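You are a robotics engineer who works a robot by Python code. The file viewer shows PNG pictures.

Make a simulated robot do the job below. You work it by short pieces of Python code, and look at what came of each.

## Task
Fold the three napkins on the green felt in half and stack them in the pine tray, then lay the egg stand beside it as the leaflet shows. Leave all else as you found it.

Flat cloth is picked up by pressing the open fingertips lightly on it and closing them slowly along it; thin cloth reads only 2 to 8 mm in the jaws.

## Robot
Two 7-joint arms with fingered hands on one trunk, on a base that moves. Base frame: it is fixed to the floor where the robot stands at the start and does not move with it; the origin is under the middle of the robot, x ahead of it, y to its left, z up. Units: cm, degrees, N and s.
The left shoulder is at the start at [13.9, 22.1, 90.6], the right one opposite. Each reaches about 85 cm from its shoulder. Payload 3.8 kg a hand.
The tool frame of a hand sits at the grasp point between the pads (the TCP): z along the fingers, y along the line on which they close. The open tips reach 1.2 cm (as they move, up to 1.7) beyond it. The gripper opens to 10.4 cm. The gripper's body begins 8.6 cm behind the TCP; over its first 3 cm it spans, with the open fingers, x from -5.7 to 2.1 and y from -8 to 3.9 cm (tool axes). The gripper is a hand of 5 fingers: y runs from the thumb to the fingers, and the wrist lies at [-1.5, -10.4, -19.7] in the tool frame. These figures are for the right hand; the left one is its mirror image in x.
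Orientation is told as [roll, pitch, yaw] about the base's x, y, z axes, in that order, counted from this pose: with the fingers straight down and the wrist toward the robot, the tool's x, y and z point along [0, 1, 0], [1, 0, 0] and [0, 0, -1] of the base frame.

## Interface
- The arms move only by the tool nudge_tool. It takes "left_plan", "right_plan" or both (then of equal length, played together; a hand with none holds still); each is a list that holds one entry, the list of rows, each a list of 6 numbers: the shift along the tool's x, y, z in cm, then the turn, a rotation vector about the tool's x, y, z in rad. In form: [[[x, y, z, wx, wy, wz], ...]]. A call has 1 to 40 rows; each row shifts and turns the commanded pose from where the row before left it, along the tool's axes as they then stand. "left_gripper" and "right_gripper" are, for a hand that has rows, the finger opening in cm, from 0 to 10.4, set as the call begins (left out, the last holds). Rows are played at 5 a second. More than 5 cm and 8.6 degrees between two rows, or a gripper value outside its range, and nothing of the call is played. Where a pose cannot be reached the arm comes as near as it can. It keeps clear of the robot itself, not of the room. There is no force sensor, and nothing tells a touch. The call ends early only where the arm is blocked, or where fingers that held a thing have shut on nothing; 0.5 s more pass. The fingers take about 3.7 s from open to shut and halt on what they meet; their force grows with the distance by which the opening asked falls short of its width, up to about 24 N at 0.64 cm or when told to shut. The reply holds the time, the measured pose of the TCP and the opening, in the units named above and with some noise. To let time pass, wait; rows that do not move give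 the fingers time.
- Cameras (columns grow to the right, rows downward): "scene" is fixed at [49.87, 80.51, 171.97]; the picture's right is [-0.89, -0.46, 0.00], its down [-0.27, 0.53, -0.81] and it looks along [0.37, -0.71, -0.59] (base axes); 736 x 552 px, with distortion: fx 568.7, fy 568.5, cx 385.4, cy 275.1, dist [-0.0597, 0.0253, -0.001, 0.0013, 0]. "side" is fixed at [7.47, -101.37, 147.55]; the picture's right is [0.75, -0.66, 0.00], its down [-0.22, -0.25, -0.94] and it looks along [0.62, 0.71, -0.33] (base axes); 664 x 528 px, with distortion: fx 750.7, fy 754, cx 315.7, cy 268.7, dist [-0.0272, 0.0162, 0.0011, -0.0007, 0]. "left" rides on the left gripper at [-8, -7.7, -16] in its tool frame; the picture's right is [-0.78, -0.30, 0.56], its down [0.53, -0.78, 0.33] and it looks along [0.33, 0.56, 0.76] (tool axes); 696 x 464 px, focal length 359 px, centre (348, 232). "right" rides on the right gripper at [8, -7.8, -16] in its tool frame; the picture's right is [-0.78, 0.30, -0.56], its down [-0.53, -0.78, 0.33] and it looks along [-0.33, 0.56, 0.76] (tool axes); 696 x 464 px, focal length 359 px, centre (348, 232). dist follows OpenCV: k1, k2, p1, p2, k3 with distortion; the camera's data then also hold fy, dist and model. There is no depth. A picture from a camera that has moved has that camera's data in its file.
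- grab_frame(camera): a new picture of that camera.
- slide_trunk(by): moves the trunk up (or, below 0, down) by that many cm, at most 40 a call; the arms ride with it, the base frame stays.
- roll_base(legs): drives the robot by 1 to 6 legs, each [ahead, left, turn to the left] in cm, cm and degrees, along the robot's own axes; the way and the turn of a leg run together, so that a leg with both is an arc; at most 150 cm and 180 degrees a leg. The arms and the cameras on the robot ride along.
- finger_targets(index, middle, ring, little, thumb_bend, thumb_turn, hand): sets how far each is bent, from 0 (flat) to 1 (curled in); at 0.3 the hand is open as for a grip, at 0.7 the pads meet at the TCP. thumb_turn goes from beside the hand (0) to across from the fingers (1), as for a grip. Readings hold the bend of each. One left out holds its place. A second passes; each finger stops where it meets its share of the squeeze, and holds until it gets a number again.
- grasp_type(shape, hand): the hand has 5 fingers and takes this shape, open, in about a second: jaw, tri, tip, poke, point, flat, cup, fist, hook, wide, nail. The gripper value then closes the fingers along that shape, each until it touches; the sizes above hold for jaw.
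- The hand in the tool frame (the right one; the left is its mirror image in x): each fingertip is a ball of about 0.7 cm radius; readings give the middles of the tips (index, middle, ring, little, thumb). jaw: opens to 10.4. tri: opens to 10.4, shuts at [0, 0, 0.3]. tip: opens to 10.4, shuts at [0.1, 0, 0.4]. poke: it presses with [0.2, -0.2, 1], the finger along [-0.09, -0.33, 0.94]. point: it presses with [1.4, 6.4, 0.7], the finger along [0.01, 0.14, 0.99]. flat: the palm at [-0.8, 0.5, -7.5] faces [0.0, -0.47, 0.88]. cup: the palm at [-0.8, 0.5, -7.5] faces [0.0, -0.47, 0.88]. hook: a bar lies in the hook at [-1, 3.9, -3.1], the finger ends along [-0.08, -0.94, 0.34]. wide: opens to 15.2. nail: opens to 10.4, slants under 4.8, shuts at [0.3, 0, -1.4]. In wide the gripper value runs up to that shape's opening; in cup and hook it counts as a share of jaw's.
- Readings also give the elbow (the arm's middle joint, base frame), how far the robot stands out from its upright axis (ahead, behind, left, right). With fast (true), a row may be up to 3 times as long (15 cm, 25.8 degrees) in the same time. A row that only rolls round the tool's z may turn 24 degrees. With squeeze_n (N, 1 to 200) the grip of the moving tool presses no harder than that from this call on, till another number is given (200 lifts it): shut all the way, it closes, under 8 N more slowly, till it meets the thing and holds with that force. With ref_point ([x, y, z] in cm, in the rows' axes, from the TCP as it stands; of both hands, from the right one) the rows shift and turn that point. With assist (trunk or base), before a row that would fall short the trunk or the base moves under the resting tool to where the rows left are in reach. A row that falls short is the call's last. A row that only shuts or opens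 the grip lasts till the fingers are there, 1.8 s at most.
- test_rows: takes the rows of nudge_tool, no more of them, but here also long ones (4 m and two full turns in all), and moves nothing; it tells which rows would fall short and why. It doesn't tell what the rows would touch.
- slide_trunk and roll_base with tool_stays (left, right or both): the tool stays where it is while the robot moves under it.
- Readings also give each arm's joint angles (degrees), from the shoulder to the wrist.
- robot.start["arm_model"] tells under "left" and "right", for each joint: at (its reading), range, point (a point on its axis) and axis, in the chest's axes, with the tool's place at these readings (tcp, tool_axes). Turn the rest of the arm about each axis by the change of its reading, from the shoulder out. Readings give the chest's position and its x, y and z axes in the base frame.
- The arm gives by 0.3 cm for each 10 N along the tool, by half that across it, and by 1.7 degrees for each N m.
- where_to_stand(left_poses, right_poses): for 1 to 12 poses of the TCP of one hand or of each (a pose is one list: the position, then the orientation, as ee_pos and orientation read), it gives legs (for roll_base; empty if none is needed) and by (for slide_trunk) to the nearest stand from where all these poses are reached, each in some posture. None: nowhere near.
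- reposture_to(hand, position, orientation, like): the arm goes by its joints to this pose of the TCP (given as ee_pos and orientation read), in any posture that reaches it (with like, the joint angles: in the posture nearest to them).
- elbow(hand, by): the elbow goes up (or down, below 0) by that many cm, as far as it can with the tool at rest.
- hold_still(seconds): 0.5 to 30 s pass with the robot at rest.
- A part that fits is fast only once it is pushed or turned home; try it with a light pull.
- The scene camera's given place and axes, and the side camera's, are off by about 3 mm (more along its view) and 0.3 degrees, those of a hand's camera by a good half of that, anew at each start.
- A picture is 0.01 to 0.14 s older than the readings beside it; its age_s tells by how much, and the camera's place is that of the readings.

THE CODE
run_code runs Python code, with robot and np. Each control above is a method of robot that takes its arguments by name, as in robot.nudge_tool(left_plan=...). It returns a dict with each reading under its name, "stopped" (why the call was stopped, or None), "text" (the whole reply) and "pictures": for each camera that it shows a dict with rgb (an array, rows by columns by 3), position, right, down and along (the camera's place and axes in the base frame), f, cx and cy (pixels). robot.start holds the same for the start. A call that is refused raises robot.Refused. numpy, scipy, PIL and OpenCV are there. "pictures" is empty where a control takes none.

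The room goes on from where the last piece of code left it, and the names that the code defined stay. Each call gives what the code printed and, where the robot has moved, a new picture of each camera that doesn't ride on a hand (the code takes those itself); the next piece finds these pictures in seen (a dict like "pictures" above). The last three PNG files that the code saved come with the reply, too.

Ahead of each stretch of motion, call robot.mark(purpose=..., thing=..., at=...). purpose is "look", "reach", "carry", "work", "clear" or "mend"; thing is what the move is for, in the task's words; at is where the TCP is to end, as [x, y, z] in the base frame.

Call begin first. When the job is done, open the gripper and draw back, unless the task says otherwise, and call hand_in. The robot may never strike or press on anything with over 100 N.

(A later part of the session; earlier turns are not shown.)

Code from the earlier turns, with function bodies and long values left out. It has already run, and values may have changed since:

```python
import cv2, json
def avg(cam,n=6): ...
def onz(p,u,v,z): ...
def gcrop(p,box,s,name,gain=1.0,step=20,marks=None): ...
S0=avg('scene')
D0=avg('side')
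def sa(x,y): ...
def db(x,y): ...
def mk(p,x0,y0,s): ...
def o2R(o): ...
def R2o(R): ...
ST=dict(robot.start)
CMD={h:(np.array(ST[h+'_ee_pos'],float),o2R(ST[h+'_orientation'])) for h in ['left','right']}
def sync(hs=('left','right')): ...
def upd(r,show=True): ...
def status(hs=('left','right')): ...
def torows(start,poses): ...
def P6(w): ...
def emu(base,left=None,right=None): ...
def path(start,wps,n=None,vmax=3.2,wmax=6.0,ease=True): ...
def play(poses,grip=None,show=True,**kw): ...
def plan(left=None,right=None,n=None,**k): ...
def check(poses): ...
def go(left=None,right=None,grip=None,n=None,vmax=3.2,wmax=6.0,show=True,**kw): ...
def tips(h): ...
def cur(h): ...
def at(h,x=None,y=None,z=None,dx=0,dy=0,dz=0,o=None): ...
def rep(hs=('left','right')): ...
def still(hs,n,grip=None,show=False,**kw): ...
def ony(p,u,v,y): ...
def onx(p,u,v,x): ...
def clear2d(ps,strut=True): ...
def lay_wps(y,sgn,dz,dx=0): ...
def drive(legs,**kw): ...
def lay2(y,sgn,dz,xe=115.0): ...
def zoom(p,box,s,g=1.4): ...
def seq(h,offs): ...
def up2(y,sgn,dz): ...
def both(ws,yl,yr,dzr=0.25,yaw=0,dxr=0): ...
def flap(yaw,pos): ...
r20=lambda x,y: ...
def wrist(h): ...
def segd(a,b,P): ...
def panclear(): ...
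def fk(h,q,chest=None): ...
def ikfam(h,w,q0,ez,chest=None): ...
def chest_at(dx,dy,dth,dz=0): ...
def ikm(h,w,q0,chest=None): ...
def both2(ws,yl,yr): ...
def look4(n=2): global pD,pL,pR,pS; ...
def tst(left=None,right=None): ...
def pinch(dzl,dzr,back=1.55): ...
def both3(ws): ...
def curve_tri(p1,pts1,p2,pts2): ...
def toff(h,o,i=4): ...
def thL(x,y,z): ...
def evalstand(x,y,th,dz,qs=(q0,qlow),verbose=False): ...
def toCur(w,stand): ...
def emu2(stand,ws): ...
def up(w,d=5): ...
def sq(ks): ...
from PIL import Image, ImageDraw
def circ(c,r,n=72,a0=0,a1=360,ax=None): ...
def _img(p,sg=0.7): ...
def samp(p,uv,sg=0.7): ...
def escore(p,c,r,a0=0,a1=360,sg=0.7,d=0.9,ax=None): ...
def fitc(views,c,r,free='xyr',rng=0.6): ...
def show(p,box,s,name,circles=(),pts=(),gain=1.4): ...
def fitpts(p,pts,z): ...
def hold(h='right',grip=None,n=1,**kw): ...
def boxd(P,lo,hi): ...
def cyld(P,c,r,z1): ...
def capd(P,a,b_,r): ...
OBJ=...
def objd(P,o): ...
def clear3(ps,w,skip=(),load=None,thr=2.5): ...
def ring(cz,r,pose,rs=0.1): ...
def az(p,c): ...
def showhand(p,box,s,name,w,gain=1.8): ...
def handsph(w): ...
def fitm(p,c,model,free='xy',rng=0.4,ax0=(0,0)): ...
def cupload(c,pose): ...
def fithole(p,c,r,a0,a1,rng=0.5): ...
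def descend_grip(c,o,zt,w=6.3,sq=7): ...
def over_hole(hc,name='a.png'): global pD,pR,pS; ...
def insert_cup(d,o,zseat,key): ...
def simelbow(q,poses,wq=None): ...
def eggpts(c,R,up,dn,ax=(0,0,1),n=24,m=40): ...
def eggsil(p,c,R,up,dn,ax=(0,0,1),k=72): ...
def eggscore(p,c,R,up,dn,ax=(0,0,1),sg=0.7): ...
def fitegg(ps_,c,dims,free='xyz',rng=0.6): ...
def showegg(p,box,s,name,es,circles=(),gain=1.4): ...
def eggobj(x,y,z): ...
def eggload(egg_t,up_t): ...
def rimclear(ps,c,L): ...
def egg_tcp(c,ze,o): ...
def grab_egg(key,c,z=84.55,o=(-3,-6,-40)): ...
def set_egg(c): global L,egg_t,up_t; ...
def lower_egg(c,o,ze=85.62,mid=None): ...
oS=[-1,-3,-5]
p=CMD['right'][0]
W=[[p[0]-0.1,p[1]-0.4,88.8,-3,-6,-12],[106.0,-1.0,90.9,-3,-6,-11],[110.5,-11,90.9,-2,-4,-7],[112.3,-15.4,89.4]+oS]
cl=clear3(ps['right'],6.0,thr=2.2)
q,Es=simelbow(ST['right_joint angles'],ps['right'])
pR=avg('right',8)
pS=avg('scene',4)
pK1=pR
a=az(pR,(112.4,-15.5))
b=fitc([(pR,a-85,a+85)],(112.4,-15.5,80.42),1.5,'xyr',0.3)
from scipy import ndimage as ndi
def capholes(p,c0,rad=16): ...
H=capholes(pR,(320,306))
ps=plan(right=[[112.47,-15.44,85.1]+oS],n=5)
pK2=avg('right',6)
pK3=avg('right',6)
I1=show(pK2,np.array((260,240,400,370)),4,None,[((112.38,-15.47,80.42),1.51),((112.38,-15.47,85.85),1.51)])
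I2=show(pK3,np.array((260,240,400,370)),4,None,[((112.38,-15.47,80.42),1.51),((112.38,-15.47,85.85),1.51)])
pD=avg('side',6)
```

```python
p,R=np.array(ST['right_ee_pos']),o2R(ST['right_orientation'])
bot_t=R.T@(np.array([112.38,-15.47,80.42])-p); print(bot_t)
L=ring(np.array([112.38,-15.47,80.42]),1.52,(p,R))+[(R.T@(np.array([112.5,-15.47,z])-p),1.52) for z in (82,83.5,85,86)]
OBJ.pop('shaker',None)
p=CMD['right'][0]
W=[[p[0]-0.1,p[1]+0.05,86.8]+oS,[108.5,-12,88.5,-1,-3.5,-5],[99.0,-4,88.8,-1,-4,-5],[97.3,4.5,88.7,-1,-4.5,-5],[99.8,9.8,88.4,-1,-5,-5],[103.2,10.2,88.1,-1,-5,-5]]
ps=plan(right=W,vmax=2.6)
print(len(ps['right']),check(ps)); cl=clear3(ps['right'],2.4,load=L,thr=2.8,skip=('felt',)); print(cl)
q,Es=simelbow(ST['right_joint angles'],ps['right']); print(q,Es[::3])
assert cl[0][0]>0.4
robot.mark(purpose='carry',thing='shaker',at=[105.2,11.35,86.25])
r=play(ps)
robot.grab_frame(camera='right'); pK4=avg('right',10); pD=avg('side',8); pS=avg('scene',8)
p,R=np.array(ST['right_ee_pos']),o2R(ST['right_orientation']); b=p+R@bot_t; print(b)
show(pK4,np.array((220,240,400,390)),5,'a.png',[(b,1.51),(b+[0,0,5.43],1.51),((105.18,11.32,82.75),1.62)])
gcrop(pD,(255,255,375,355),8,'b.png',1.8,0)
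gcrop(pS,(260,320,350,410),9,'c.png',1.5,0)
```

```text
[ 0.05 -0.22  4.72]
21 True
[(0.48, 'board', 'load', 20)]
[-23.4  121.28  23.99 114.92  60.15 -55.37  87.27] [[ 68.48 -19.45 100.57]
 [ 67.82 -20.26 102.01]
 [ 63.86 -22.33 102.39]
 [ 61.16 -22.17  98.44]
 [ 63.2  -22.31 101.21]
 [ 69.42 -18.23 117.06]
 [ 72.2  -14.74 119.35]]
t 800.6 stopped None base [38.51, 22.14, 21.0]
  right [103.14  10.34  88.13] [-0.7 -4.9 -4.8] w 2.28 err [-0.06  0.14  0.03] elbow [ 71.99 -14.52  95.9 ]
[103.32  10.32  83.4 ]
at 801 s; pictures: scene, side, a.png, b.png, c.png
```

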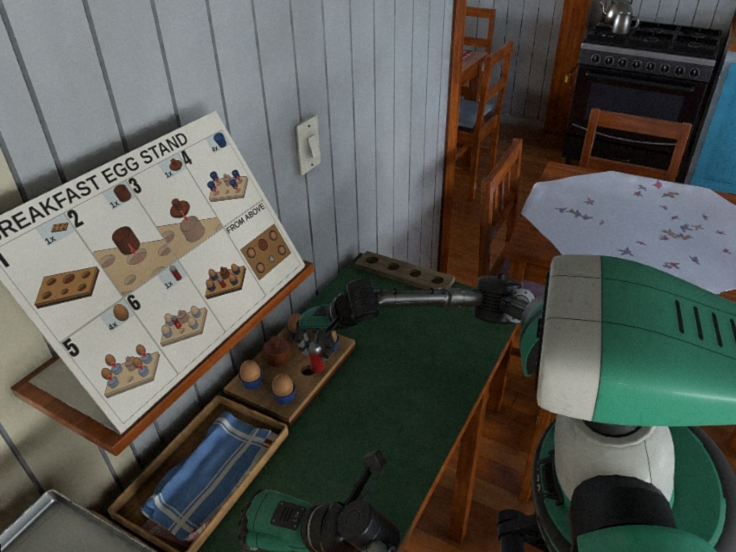

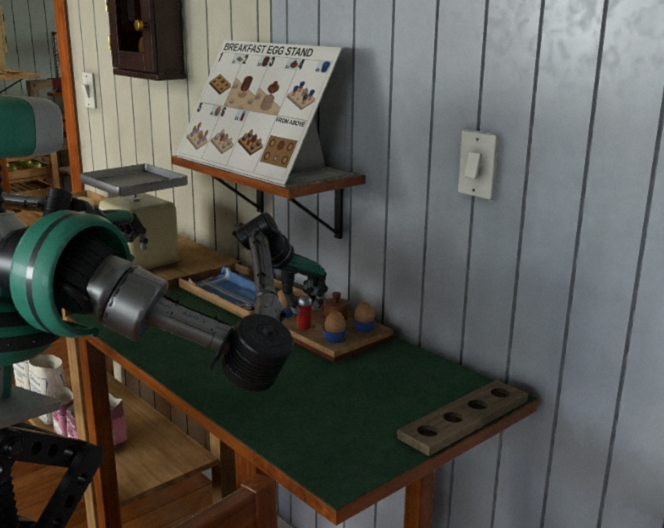

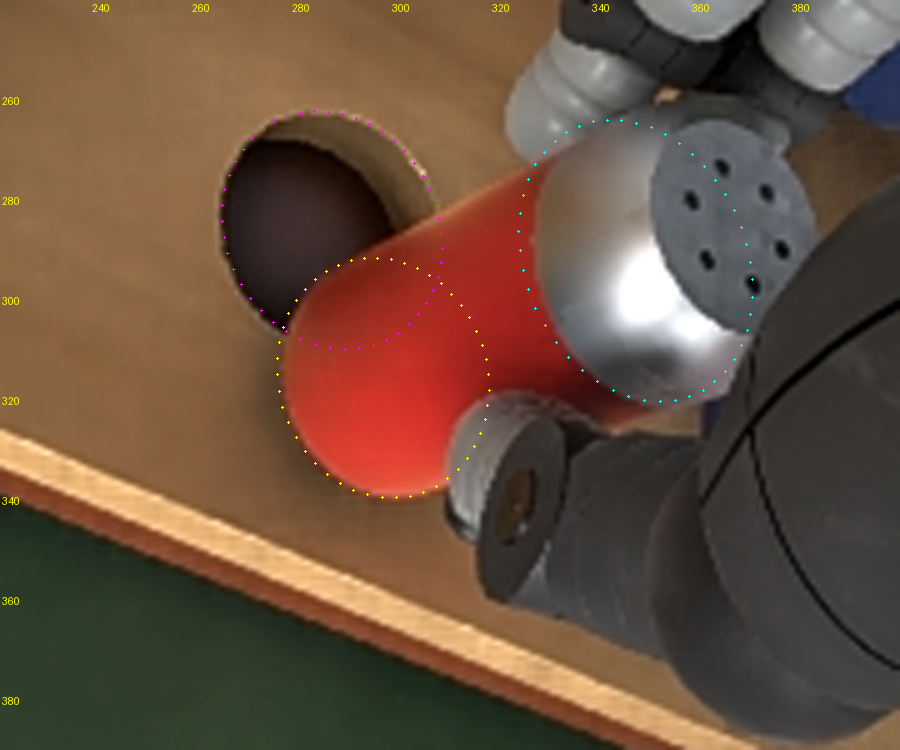

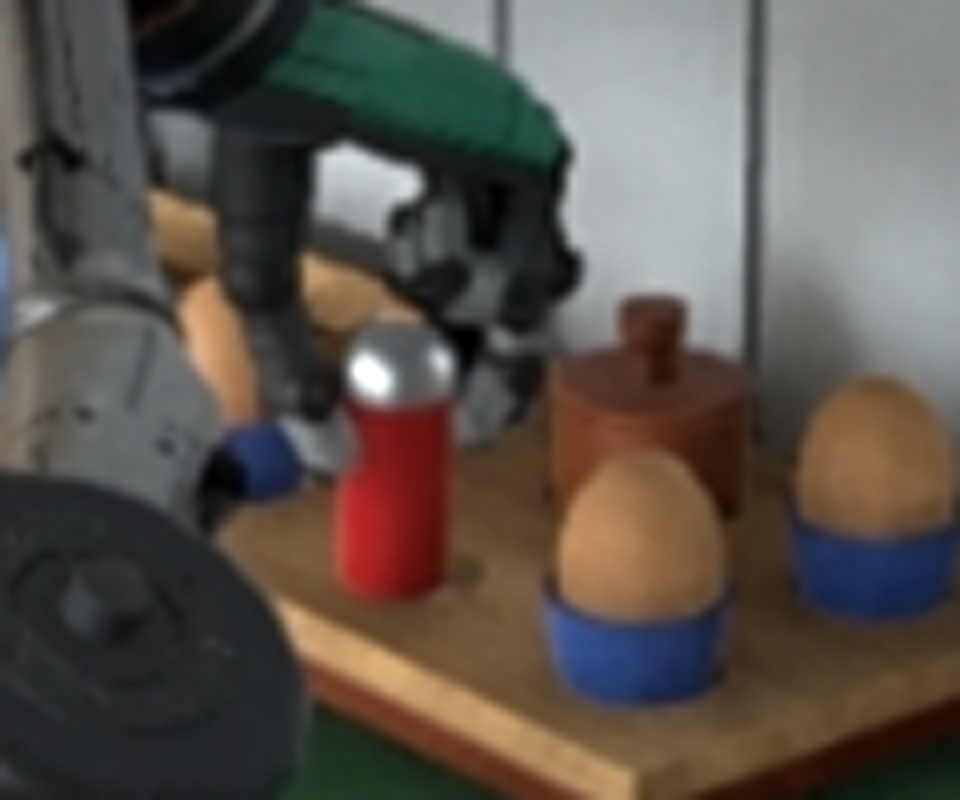

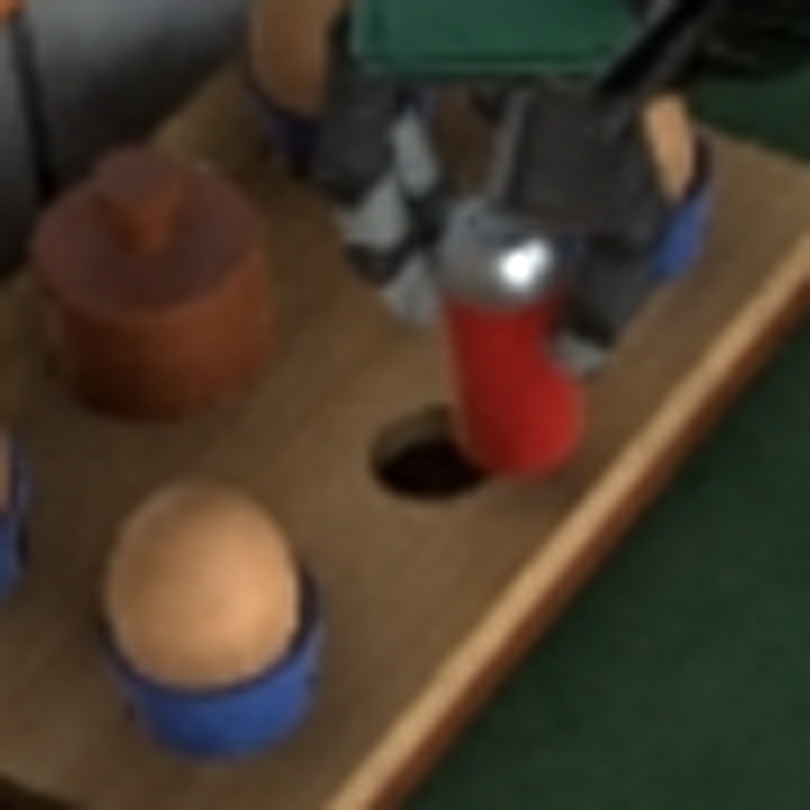

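```python
a=az(pK4,b); print(a)
fb=fitc([(pK4,a-85,a+70)],b,1.51,'xy',0.3); print('foot',fb)
a2=az(pK2,(112.38,-15.47)); f0=fitc([(pK2,a2-85,a2+70)],(112.38,-15.47,80.42),1.51,'xy',0.3); print('foot0',f0)
fh=fithole(pK4,(105.18,11.32,82.75),1.62,-110,10); print('hole',fh, fitc([(pK4,a-200,a+10)],(105.18,11.32,82.75),1.62,'xy',0.3))
def hc(p,c0):
    g=p['rgb'].astype(float).mean(2); out=[]
    for u0,v0 in c0:
        u0,v0=int(round(u0)),int(round(v0)); w=g[v0-3:v0+4,u0-3:u0+4]; w=np.clip(0.75*np.median(w)-w,0,None); V,U=np.mgrid[v0-3:v0+4,u0-3:u0+4]
        out.append([(w*U).sum()/w.sum(),(w*V).sum()/w.sum()])
    return np.array(out)
h1=hc(pK1,[(318,295.5),(326.5,299.5),(328.8,309.5),(322.5,316),(314,312),(312,302)])
h2=hc(pK2,[(362.8,278),(372,283),(375,295),(369,302),(359,297),(356,285)])
h4=hc(pK4,[(364,273),(373,278),(376,289.5),(370,296.5),(361,291.5),(358,280)])
print(h1,h2,h4)
for z in (87.0,87.1,87.2,87.3):
    print(z,np.mean([onz(pK1,u,v,z) for u,v in h1],0),np.mean([onz(pK2,u,v,z) for u,v in h2],0), np.mean([onz(pK4,u,v,z+2.98) for u,v in h4],0))
```

```text
134.1188636919337
foot (array([103.35,  10.27,  83.4 ]), 1.51, 1.59)
foot0 (array([112.4 , -15.51,  80.42]), 1.51, 1.56)
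hole (array([105.14,  11.33,  82.75]), 1.62, 3.64) (array([105.13,  11.34,  82.75]), 1.62, 1.93)
[[318.16 295.54]
 [326.48 299.48]
 [328.69 309.44]
 [322.56 315.85]
 [313.88 312.16]
 [311.76 301.88]] [[362.72 278.05]
 [372.05 282.74]
 [374.99 294.77]
 [368.88 301.83]
 [359.02 297.18]
 [356.08 284.84]] [[363.99 272.96]
 [372.8  278.01]
 [375.93 289.49]
 [370.2  296.47]
 [360.99 291.56]
 [357.88 279.66]]
87.0 [112.42 -15.6   87.  ] [112.44 -15.71  87.  ] [103.49   9.97  89.98]
87.1 [112.37 -15.55  87.1 ] [112.38 -15.64  87.1 ] [103.42  10.04  90.08]
87.2 [112.33 -15.5   87.2 ] [112.32 -15.57  87.2 ] [103.36  10.11  90.18]
87.3 [112.28 -15.45  87.3 ] [112.27 -15.51  87.3 ] [103.29  10.18  90.28]
at 801 s; pictures: none, as the robot has not moved
```

```python
p,R=np.array(ST['right_ee_pos']),o2R(ST['right_orientation'])
# camera pose of the picture gives the tool-frame place of the foot
bot_t=R.T@(np.array([103.35,10.27,83.4])-p); print(bot_t)
oS2=[-1.8,-5.7,-5]; oM=[-1.5,-5.6,-4.8]
err=np.array([-0.07,0.1,0.03])
tgt=np.array([105.14,11.33,83.05])-o2R(oM)@bot_t-err; print(tgt)
ps=plan(right=[[tgt[0]-0.4,tgt[1]-0.15,tgt[2]+0.25]+oS2,list(tgt)+oS2],n=5)
print(check(ps),clear3(ps['right'],2.4,thr=2.5))
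play(ps)
robot.grab_frame(camera='right'); pK5=avg('right',10)
p,R=np.array(ST['right_ee_pos']),o2R(ST['right_orientation']); b=p+R@bot_t; print(b)
a=az(pK5,b); fb=fitc([(pK5,a-85,a+70)],b,1.51,'xy',0.2); print('foot',fb)
fh=fithole(pK5,(105.14,11.33,82.75),1.62,-80,60,0.2); print('hole',fh)
show(pK5,np.array((255,265,345,355)),10,'a.png',[(fb[0],1.51),((105.14,11.33,82.75),1.62)])
```

```text
[ 0.01 -0.19  4.73]
[104.95  11.37  87.75]
True []
t 802.1 stopped None base [38.51, 22.14, 21.0]
  right [104.82  11.5   87.72] [-1.8 -5.5 -4.8] w 2.28 err [-0.13  0.13 -0.03] elbow [ 73.3  -12.6   95.12]
[105.07  11.34  82.99]
foot (array([105.07,  11.36,  82.99]), 1.51, 2.71)
hole (array([105.11,  11.34,  82.75]), 1.62, 3.92)
at 802 s; pictures: scene, side, a.png
```

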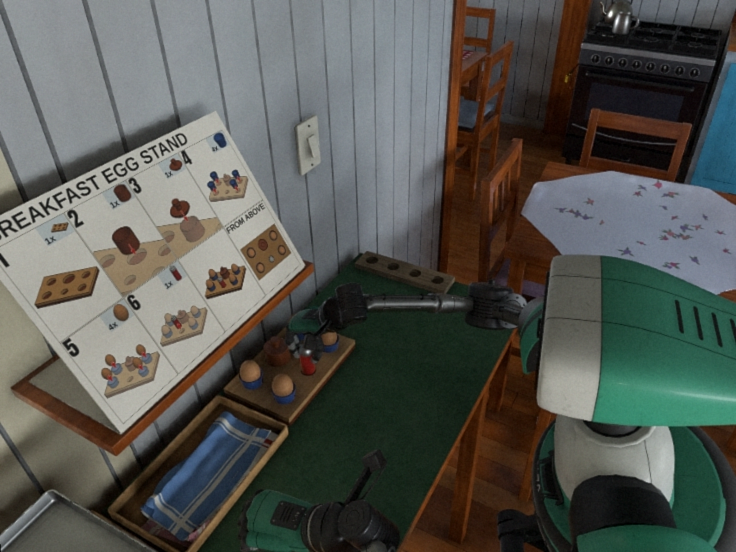

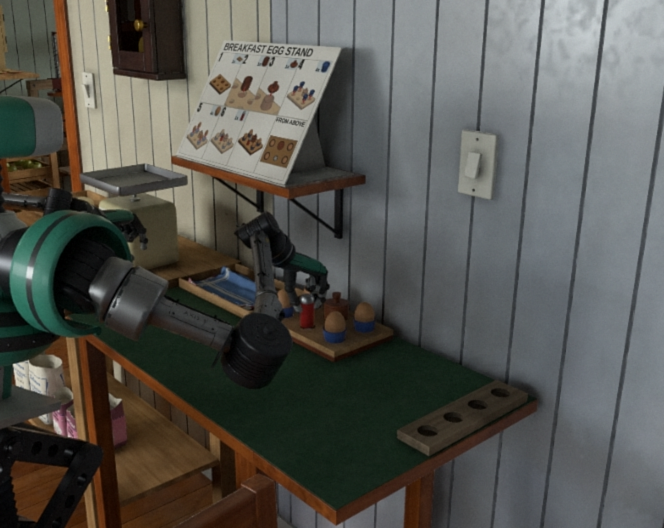

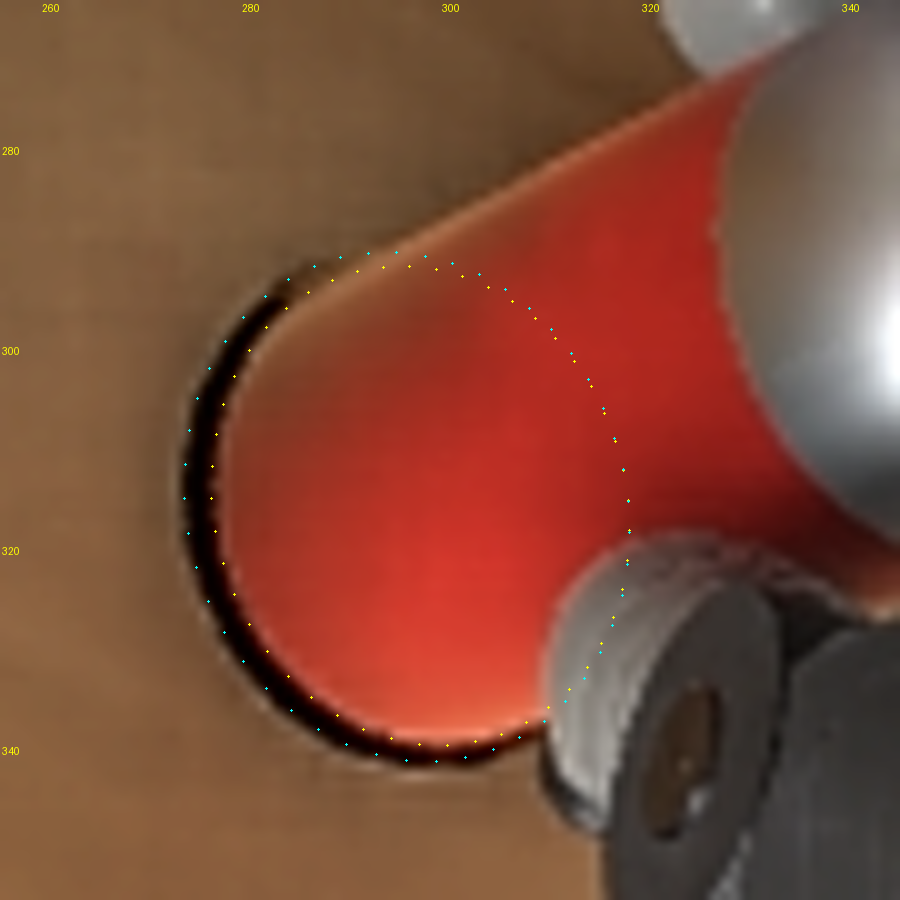

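```python
p=CMD['right'][0]
ps=plan(right=[[p[0]+0.02,p[1]+0.01,p[2]-1.45]+oS2],n=7)
print(check(ps),clear3(ps['right'],2.4,thr=2.5,skip=('board',)))
play(ps)
robot.grab_frame(camera='right'); pK6=avg('right',8); pD=avg('side',8)
p,R=np.array(ST['right_ee_pos']),o2R(ST['right_orientation']); b=p+R@bot_t; print(b)
h5=hc(pK5,h4); h6=hc(pK6,h4); print(h5.mean(0),h6.mean(0))
show(pK6,np.array((255,245,400,365)),6,'a.png',[((105.12,11.33,82.75),1.62)])
gcrop(pD,(255,255,375,355),8,'b.png',1.8,0)
```

```text
True [(1.94, 'pot', 'finger', 6)]
t 803.9 stopped None base [38.51, 22.14, 21.0]
  right [104.83  11.44  86.31] [-1.8 -5.5 -4.8] w 2.28 err [-0.14  0.06  0.01] elbow [ 72.9  -12.8   94.71]
[105.08  11.28  81.58]
[367.   284.69] [367.02 284.69]
at 804 s; pictures: scene, side, a.png, b.png
```

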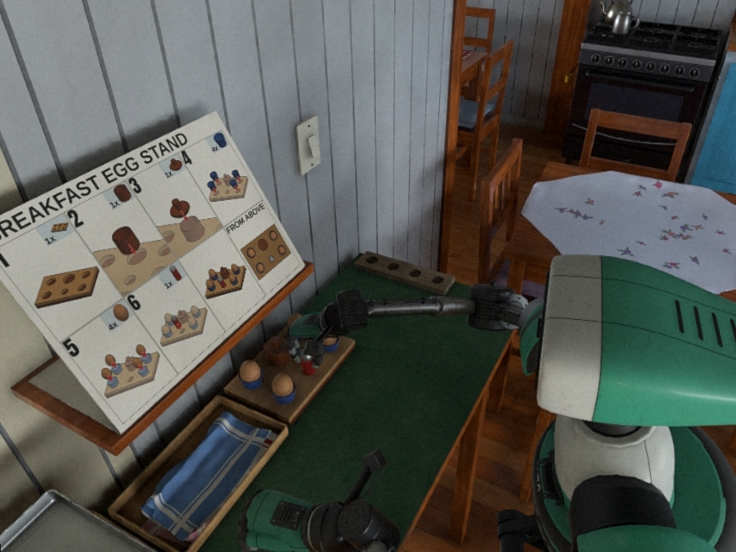

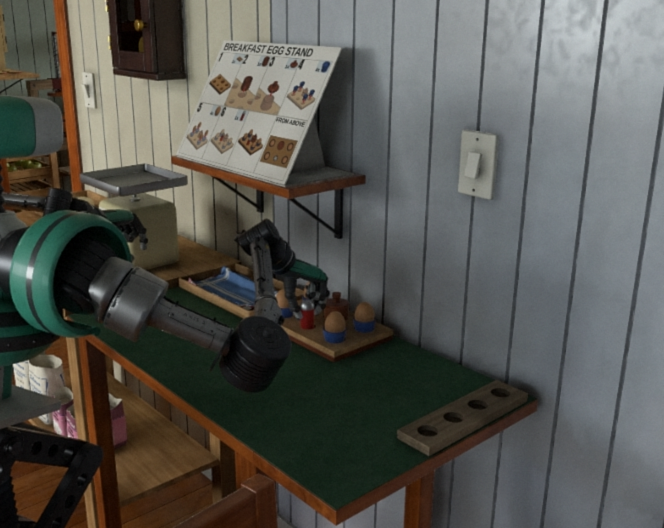

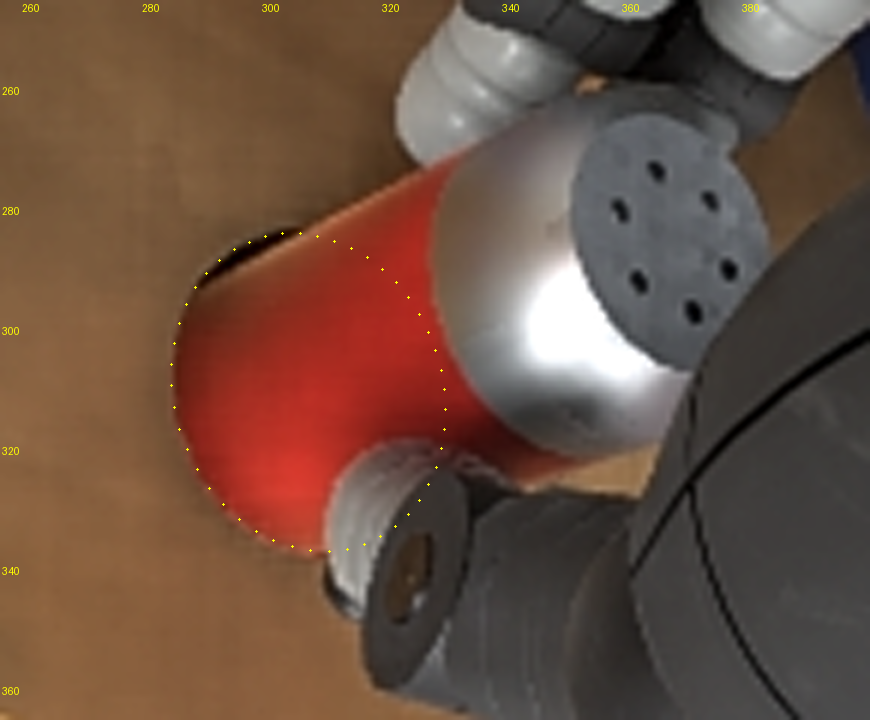

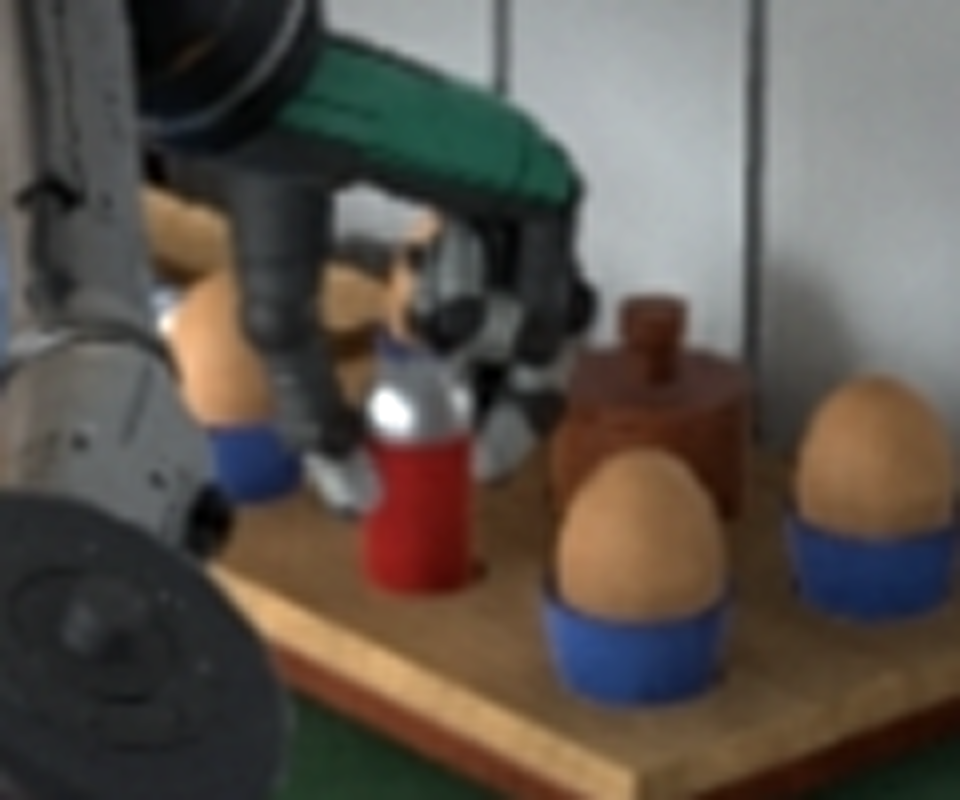

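```python
robot.mark(purpose='clear',thing='shaker',at=list(CMD['right'][0]))
hold(grip=4.4,n=1)
robot.grab_frame(camera='right'); pK7=avg('right',8); pD=avg('side',8)
h7=hc(pK7,h4); print(h6.mean(0),h7.mean(0)); print(tips('right'))
show(pK7,np.array((255,245,400,365)),6,'a.png',[((105.12,11.33,82.75),1.62)])
gcrop(pD,(255,255,375,355),8,'b.png',1.8,0)
OBJ['shaker']=[('cyl',(105.1,11.3),1.52,87.3),('cyl',(105.1,11.3),1.15,88.35)]
p=CMD['right'][0]
W=[[p[0]+0.05,p[1]-0.05,88.3,-1.8,-7,-5],[104.0,10.8,90.6,-2,-11,-5],[98.5,7.5,92.6,-2,-15,-4],[86,-6,96,-2,-18,0]]
ps=plan(right=W,vmax=3.0)
print(len(ps['right']),check(ps)); print(clear3(ps['right'],4.4,thr=2.8,skip=('board',)))
for i in range(7): print(i,ps['right'][i][0],clear3([ps['right'][i]],4.4,thr=1.8))
q,Es=simelbow(ST['right_joint angles'],ps['right']); print(q,Es[::2],Es[-1])
```

```text
t 805.6 stopped None base [38.51, 22.14, 21.0]
  right [104.85  11.45  86.35] [-1.8 -5.5 -4.8] w 4.26 err [-0.12  0.07  0.05] elbow [ 72.9  -12.8   94.71]
[367.02 284.69] [366.83 285.27]
[[107.87  12.09  86.14]
 [107.68  10.26  86.19]
 [103.44   9.25  91.9 ]
 [103.1    8.17  92.68]
 [101.9   11.73  85.77]]
right hand would fall short: row 9, 10, 11, 12, 13, 14 (row 9: joint 4 at its end (1 is at the shoulder); short by 1.0 cm and 0.0 degrees; the last pose is in reach with the trunk moved by -15.0 cm; with assist the robot looks for a place from which the rows are in reach)
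right fingertips at the last pose, as now bent (base frame): [[88.9, -5.1, 96.5], [88.9, -6.9, 96.5], [83.5, -8.3, 101.2], [83.1, -9.3, 101.9], [83.2, -6.0, 94.8]]
15 False
[(0.62, 'shaker', 'thumb', 1), (1.32, 'pot', 'finger', 0)]
0 [104.99  11.38  86.67] [(0.65, 'shaker', 'thumb', 0), (1.32, 'pot', 'finger', 0)]
1 [105.02  11.35  87.74] [(0.62, 'shaker', 'thumb', 0)]
2 [104.71  11.16  89.51] [(1.19, 'shaker', 'finger', 0)]
3 [103.33  10.44  91.08] []
4 [101.08   9.18  91.91] []
5 [98.72  7.67 92.53] []
6 [96.74  6.11 93.15] []
[-21.03  32.75  67.87 144.    51.96 -86.65  20.95] [[ 72.98 -12.74  94.8 ]
 [ 73.05 -13.2   95.55]
 [ 70.28 -17.23  97.98]
 [ 65.01 -22.23 104.58]
 [ 59.85 -21.53  95.87]
 [ 53.78 -19.66  91.07]
 [ 49.52 -17.53  88.68]
 [ 48.42 -16.81  88.12]] [ 48.42 -16.81  88.12]
at 806 s; pictures: scene, side, a.png, b.png
```

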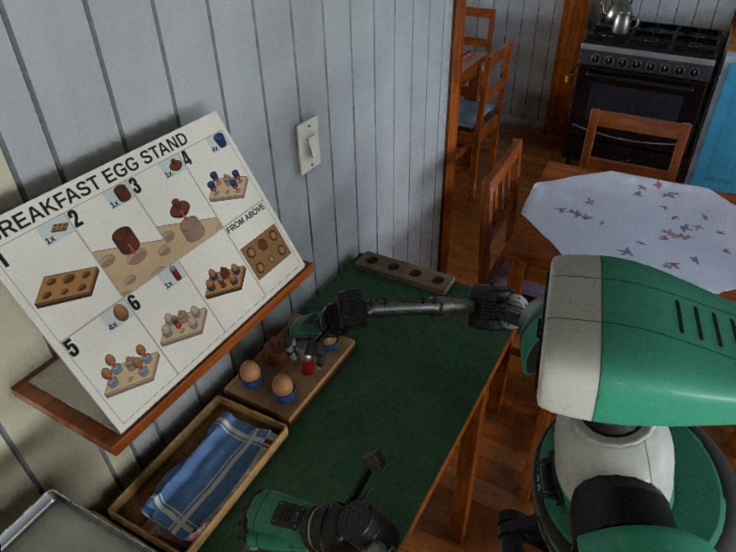

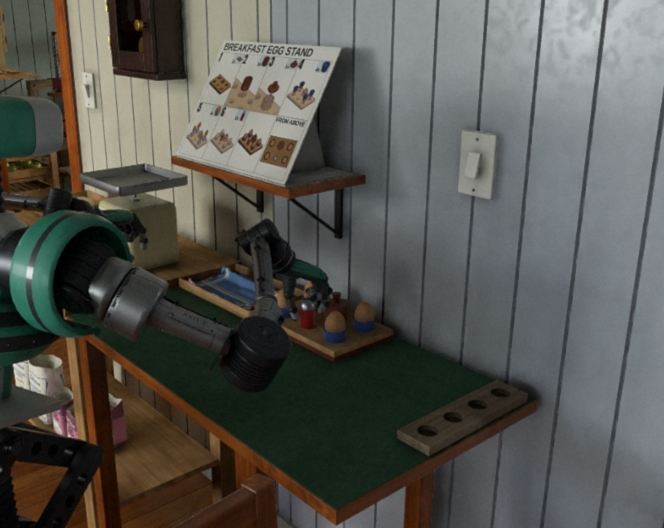

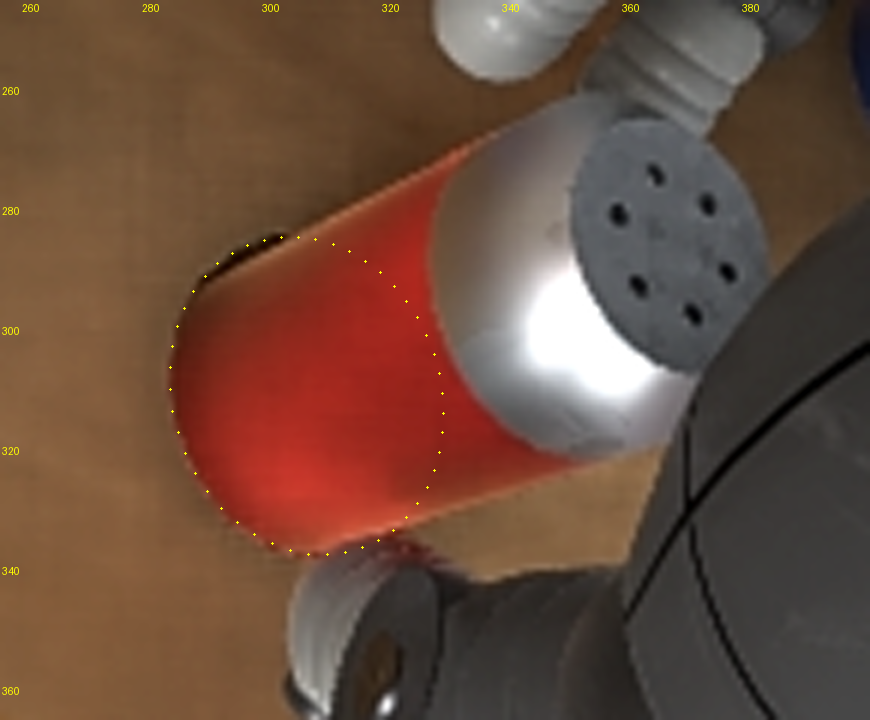

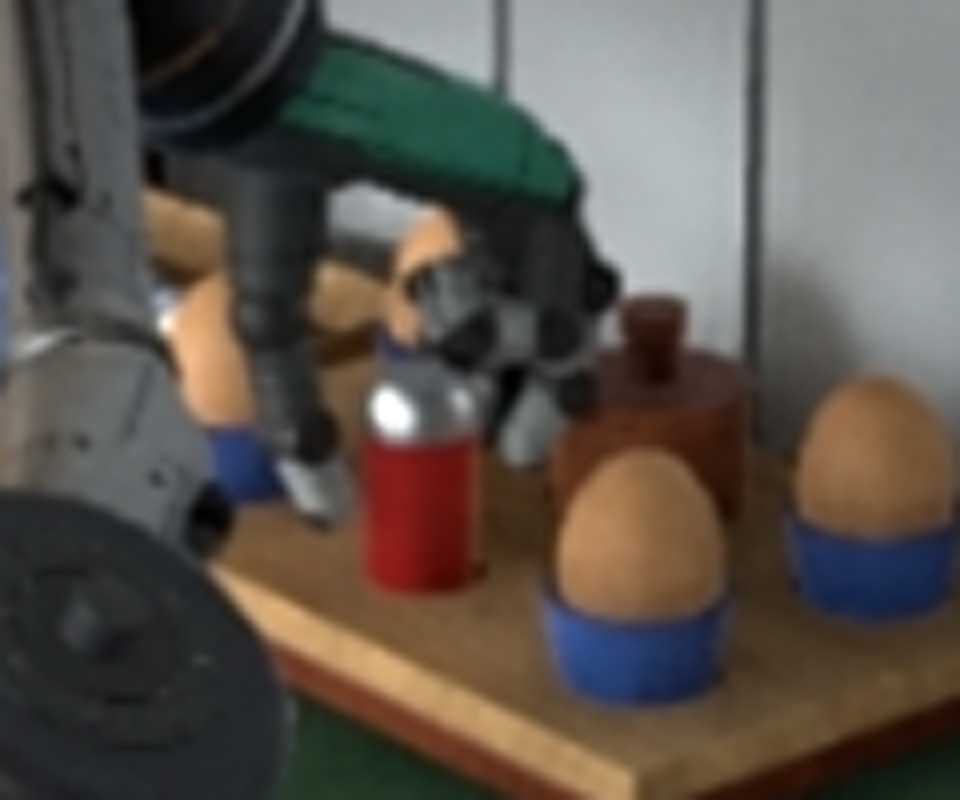

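```python
W=[[p[0]+0.05,p[1]-0.05,88.5,-1.8,-7,-5],[104.0,10.7,91.0,-2,-10,-5],[99.5,5.5,93.0,-2,-11,-7],[92,-16,96,-2,-10,-15]]
ps=plan(right=W,vmax=3.0)
n=len(ps['right']); ps['left']=[CMD['left']]*n
ok=check(ps); cl=clear3(ps['right'],6.2,thr=2.8,skip=('board',)); print(n,ok,cl)
for i in range(6): print(i,ps['right'][i][0],clear3([ps['right'][i]],6.2,thr=1.8),clear3([ps['right'][i]],4.4,thr=1.8))
q,Es=simelbow(ST['right_joint angles'],ps['right']); print(q,Es[::2],Es[-1])
if ok and cl[0][0]>0.5:
    robot.mark(purpose='clear',thing='shaker',at=[92,-16,96])
    play(ps,grip={'right':6.2,'left':6.2})
    robot.grab_frame(camera='scene'); pS=avg('scene',10); pD=avg('side',10); pR=avg('right',5); pL=avg('left',5)
    gcrop(pS,(95,290,375,552),4,'a.png',1.5,0)
    gcrop(pD,(165,245,405,375),5,'b.png',1.7,0)
    Image.fromarray(np.vstack([np.clip(pL['rgb']*1.3,0,255),np.clip(pR['rgb']*1.3,0,255)]).astype(np.uint8)).save('c.png')
```

```text
17 True [(0.63, 'pot', 'finger', 0), (1.51, 'shaker', 'thumb', 1)]
0 [104.99  11.38  86.63] [(0.63, 'pot', 'finger', 0), (1.55, 'shaker', 'thumb', 0)] [(0.65, 'shaker', 'thumb', 0), (1.3, 'pot', 'finger', 0)]
1 [105.01  11.36  87.62] [(1.08, 'pot', 'finger', 0), (1.51, 'shaker', 'thumb', 0)] [(0.62, 'shaker', 'thumb', 0)]
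2 [104.91  11.26  89.22] [] [(1.08, 'shaker', 'thumb', 0)]
3 [103.91  10.63  91.09] [] []
4 [102.22   9.03  92.07] [] []
5 [100.31   6.73  92.72] [] []
[-13.    47.33  63.63 130.51  45.55 -94.27  24.38] [[ 72.97 -12.74  94.79]
 [ 73.26 -12.88  95.44]
 [ 71.42 -15.96  97.36]
 [ 66.81 -21.31 104.32]
 [ 62.75 -21.95  99.24]
 [ 59.34 -21.12  94.78]
 [ 56.73 -20.26  92.36]
 [ 55.53 -19.81  91.45]
 [ 55.26 -19.72  91.27]] [ 55.26 -19.72  91.27]
t 809.5 stopped None base [38.51, 22.14, 21.0]
  right [ 91.9  -16.01  95.99] [ -1.9  -9.8 -15.1] w 6.27 err [-0.1  -0.01 -0.01] elbow [ 56.19 -18.7   90.1 ]
  left [85.97 50.01 93.98] [ -5.2 -23.9  12. ] w 6.19 err [-0.03  0.01 -0.02] elbow [ 45.8   73.6  109.68]
at 810 s; pictures: scene, side, a.png, b.png, c.png
```

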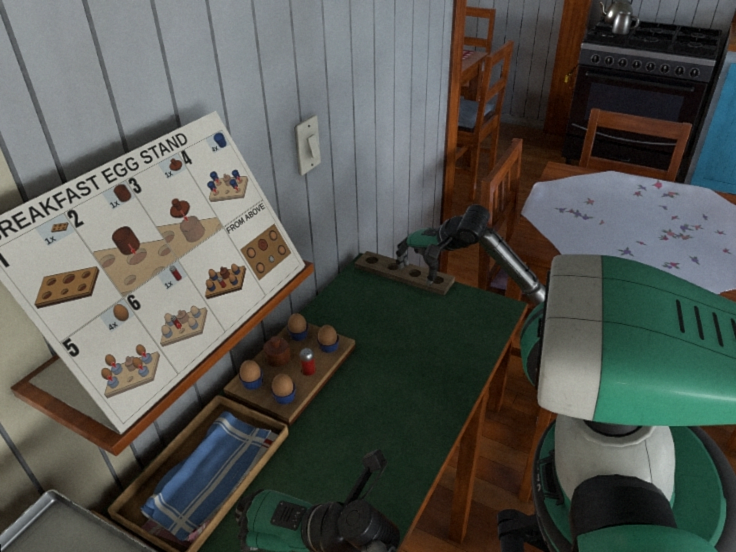

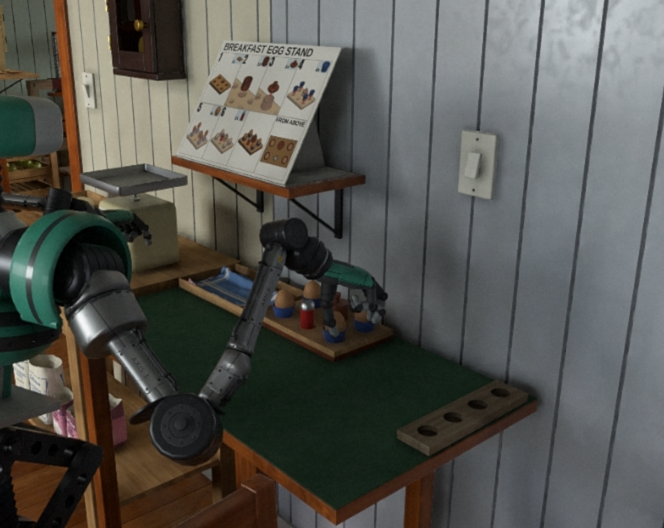

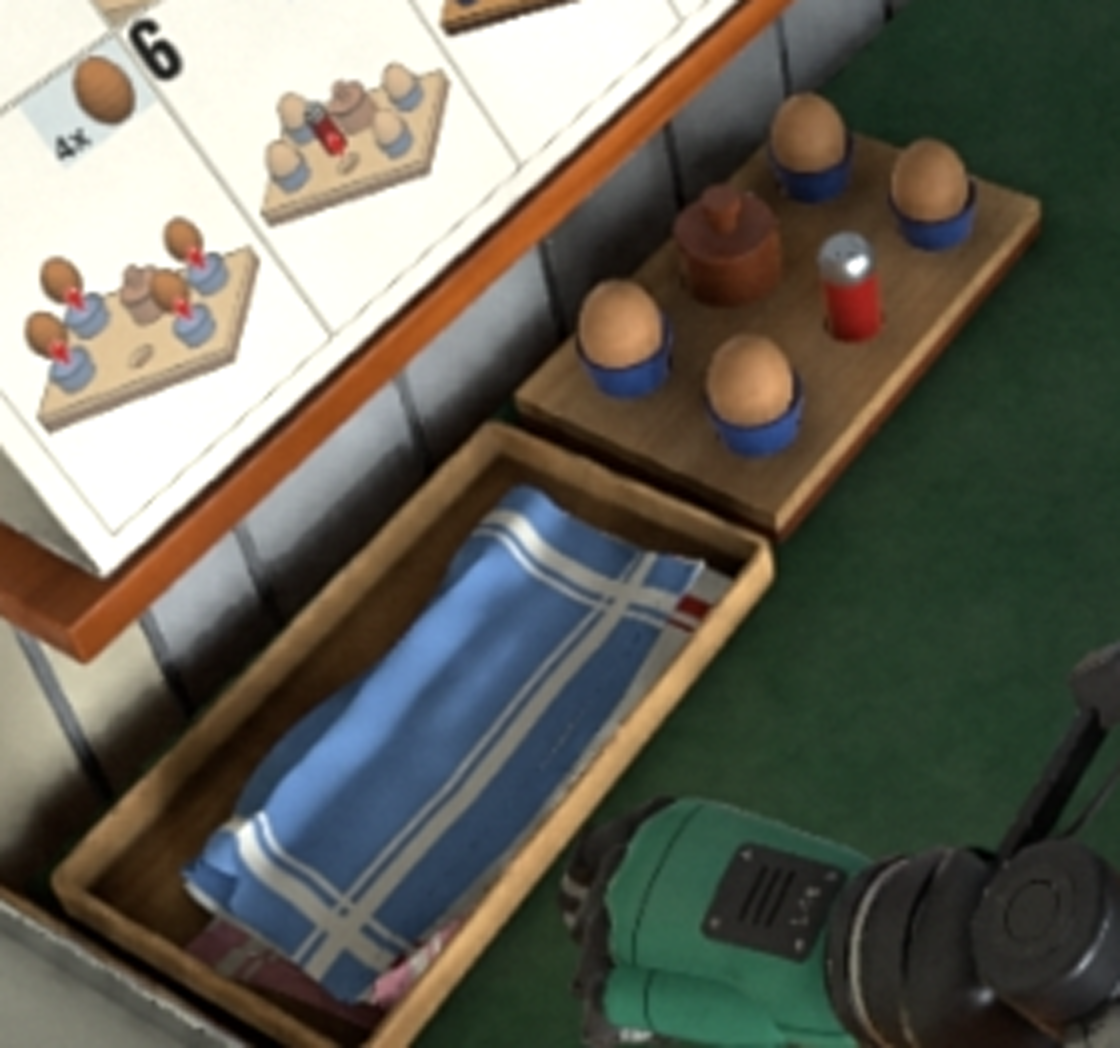

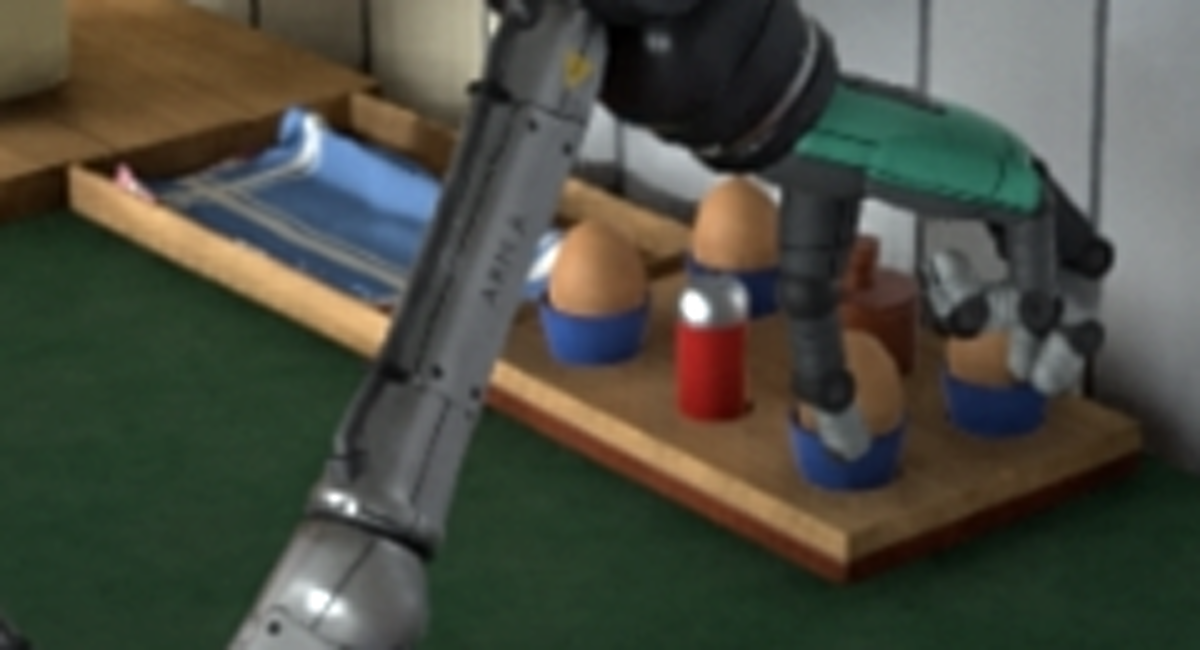

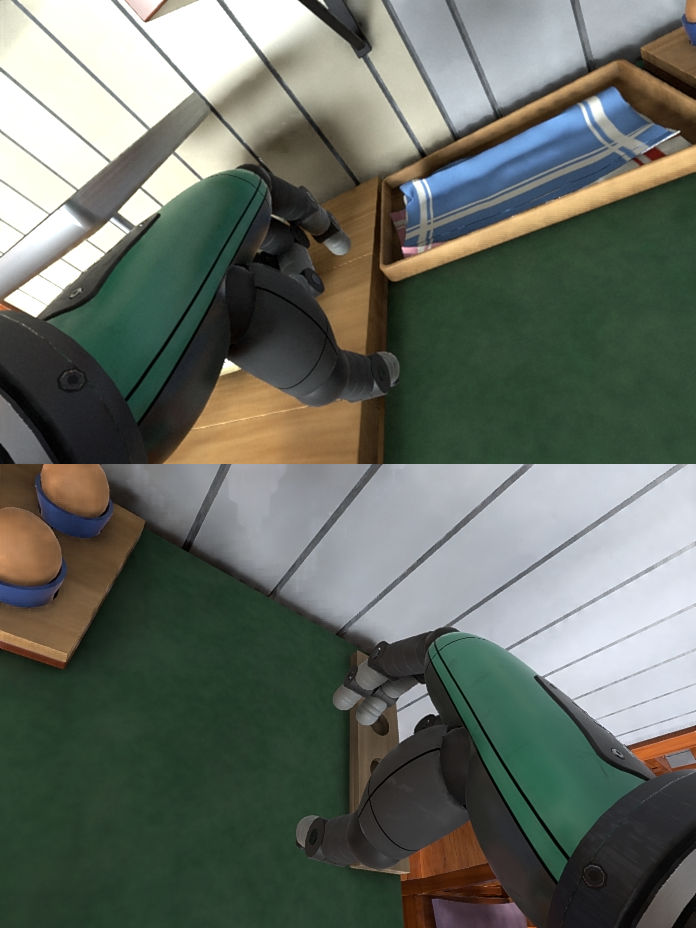

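```python
g=lambda x: x['rgb'] if isinstance(x,dict) else x
Image.fromarray(np.hstack([g(S0),pS['rgb']])).save('a.png')
Image.fromarray(np.hstack([g(D0),pD['rgb']])).save('b.png')
d=lambda A,B: np.clip(np.abs(cv2.GaussianBlur(A.astype(float),(0,0),1)*(B.mean()/A.mean())-cv2.GaussianBlur(B.astype(float),(0,0),1))*4,0,255).astype(np.uint8)
Image.fromarray(np.hstack([d(g(S0),pS['rgb'])[:528],d(g(D0),pD['rgb'])])).save('c.png')
```

```text
at 810 s; pictures: a.png, b.png, c.png
```

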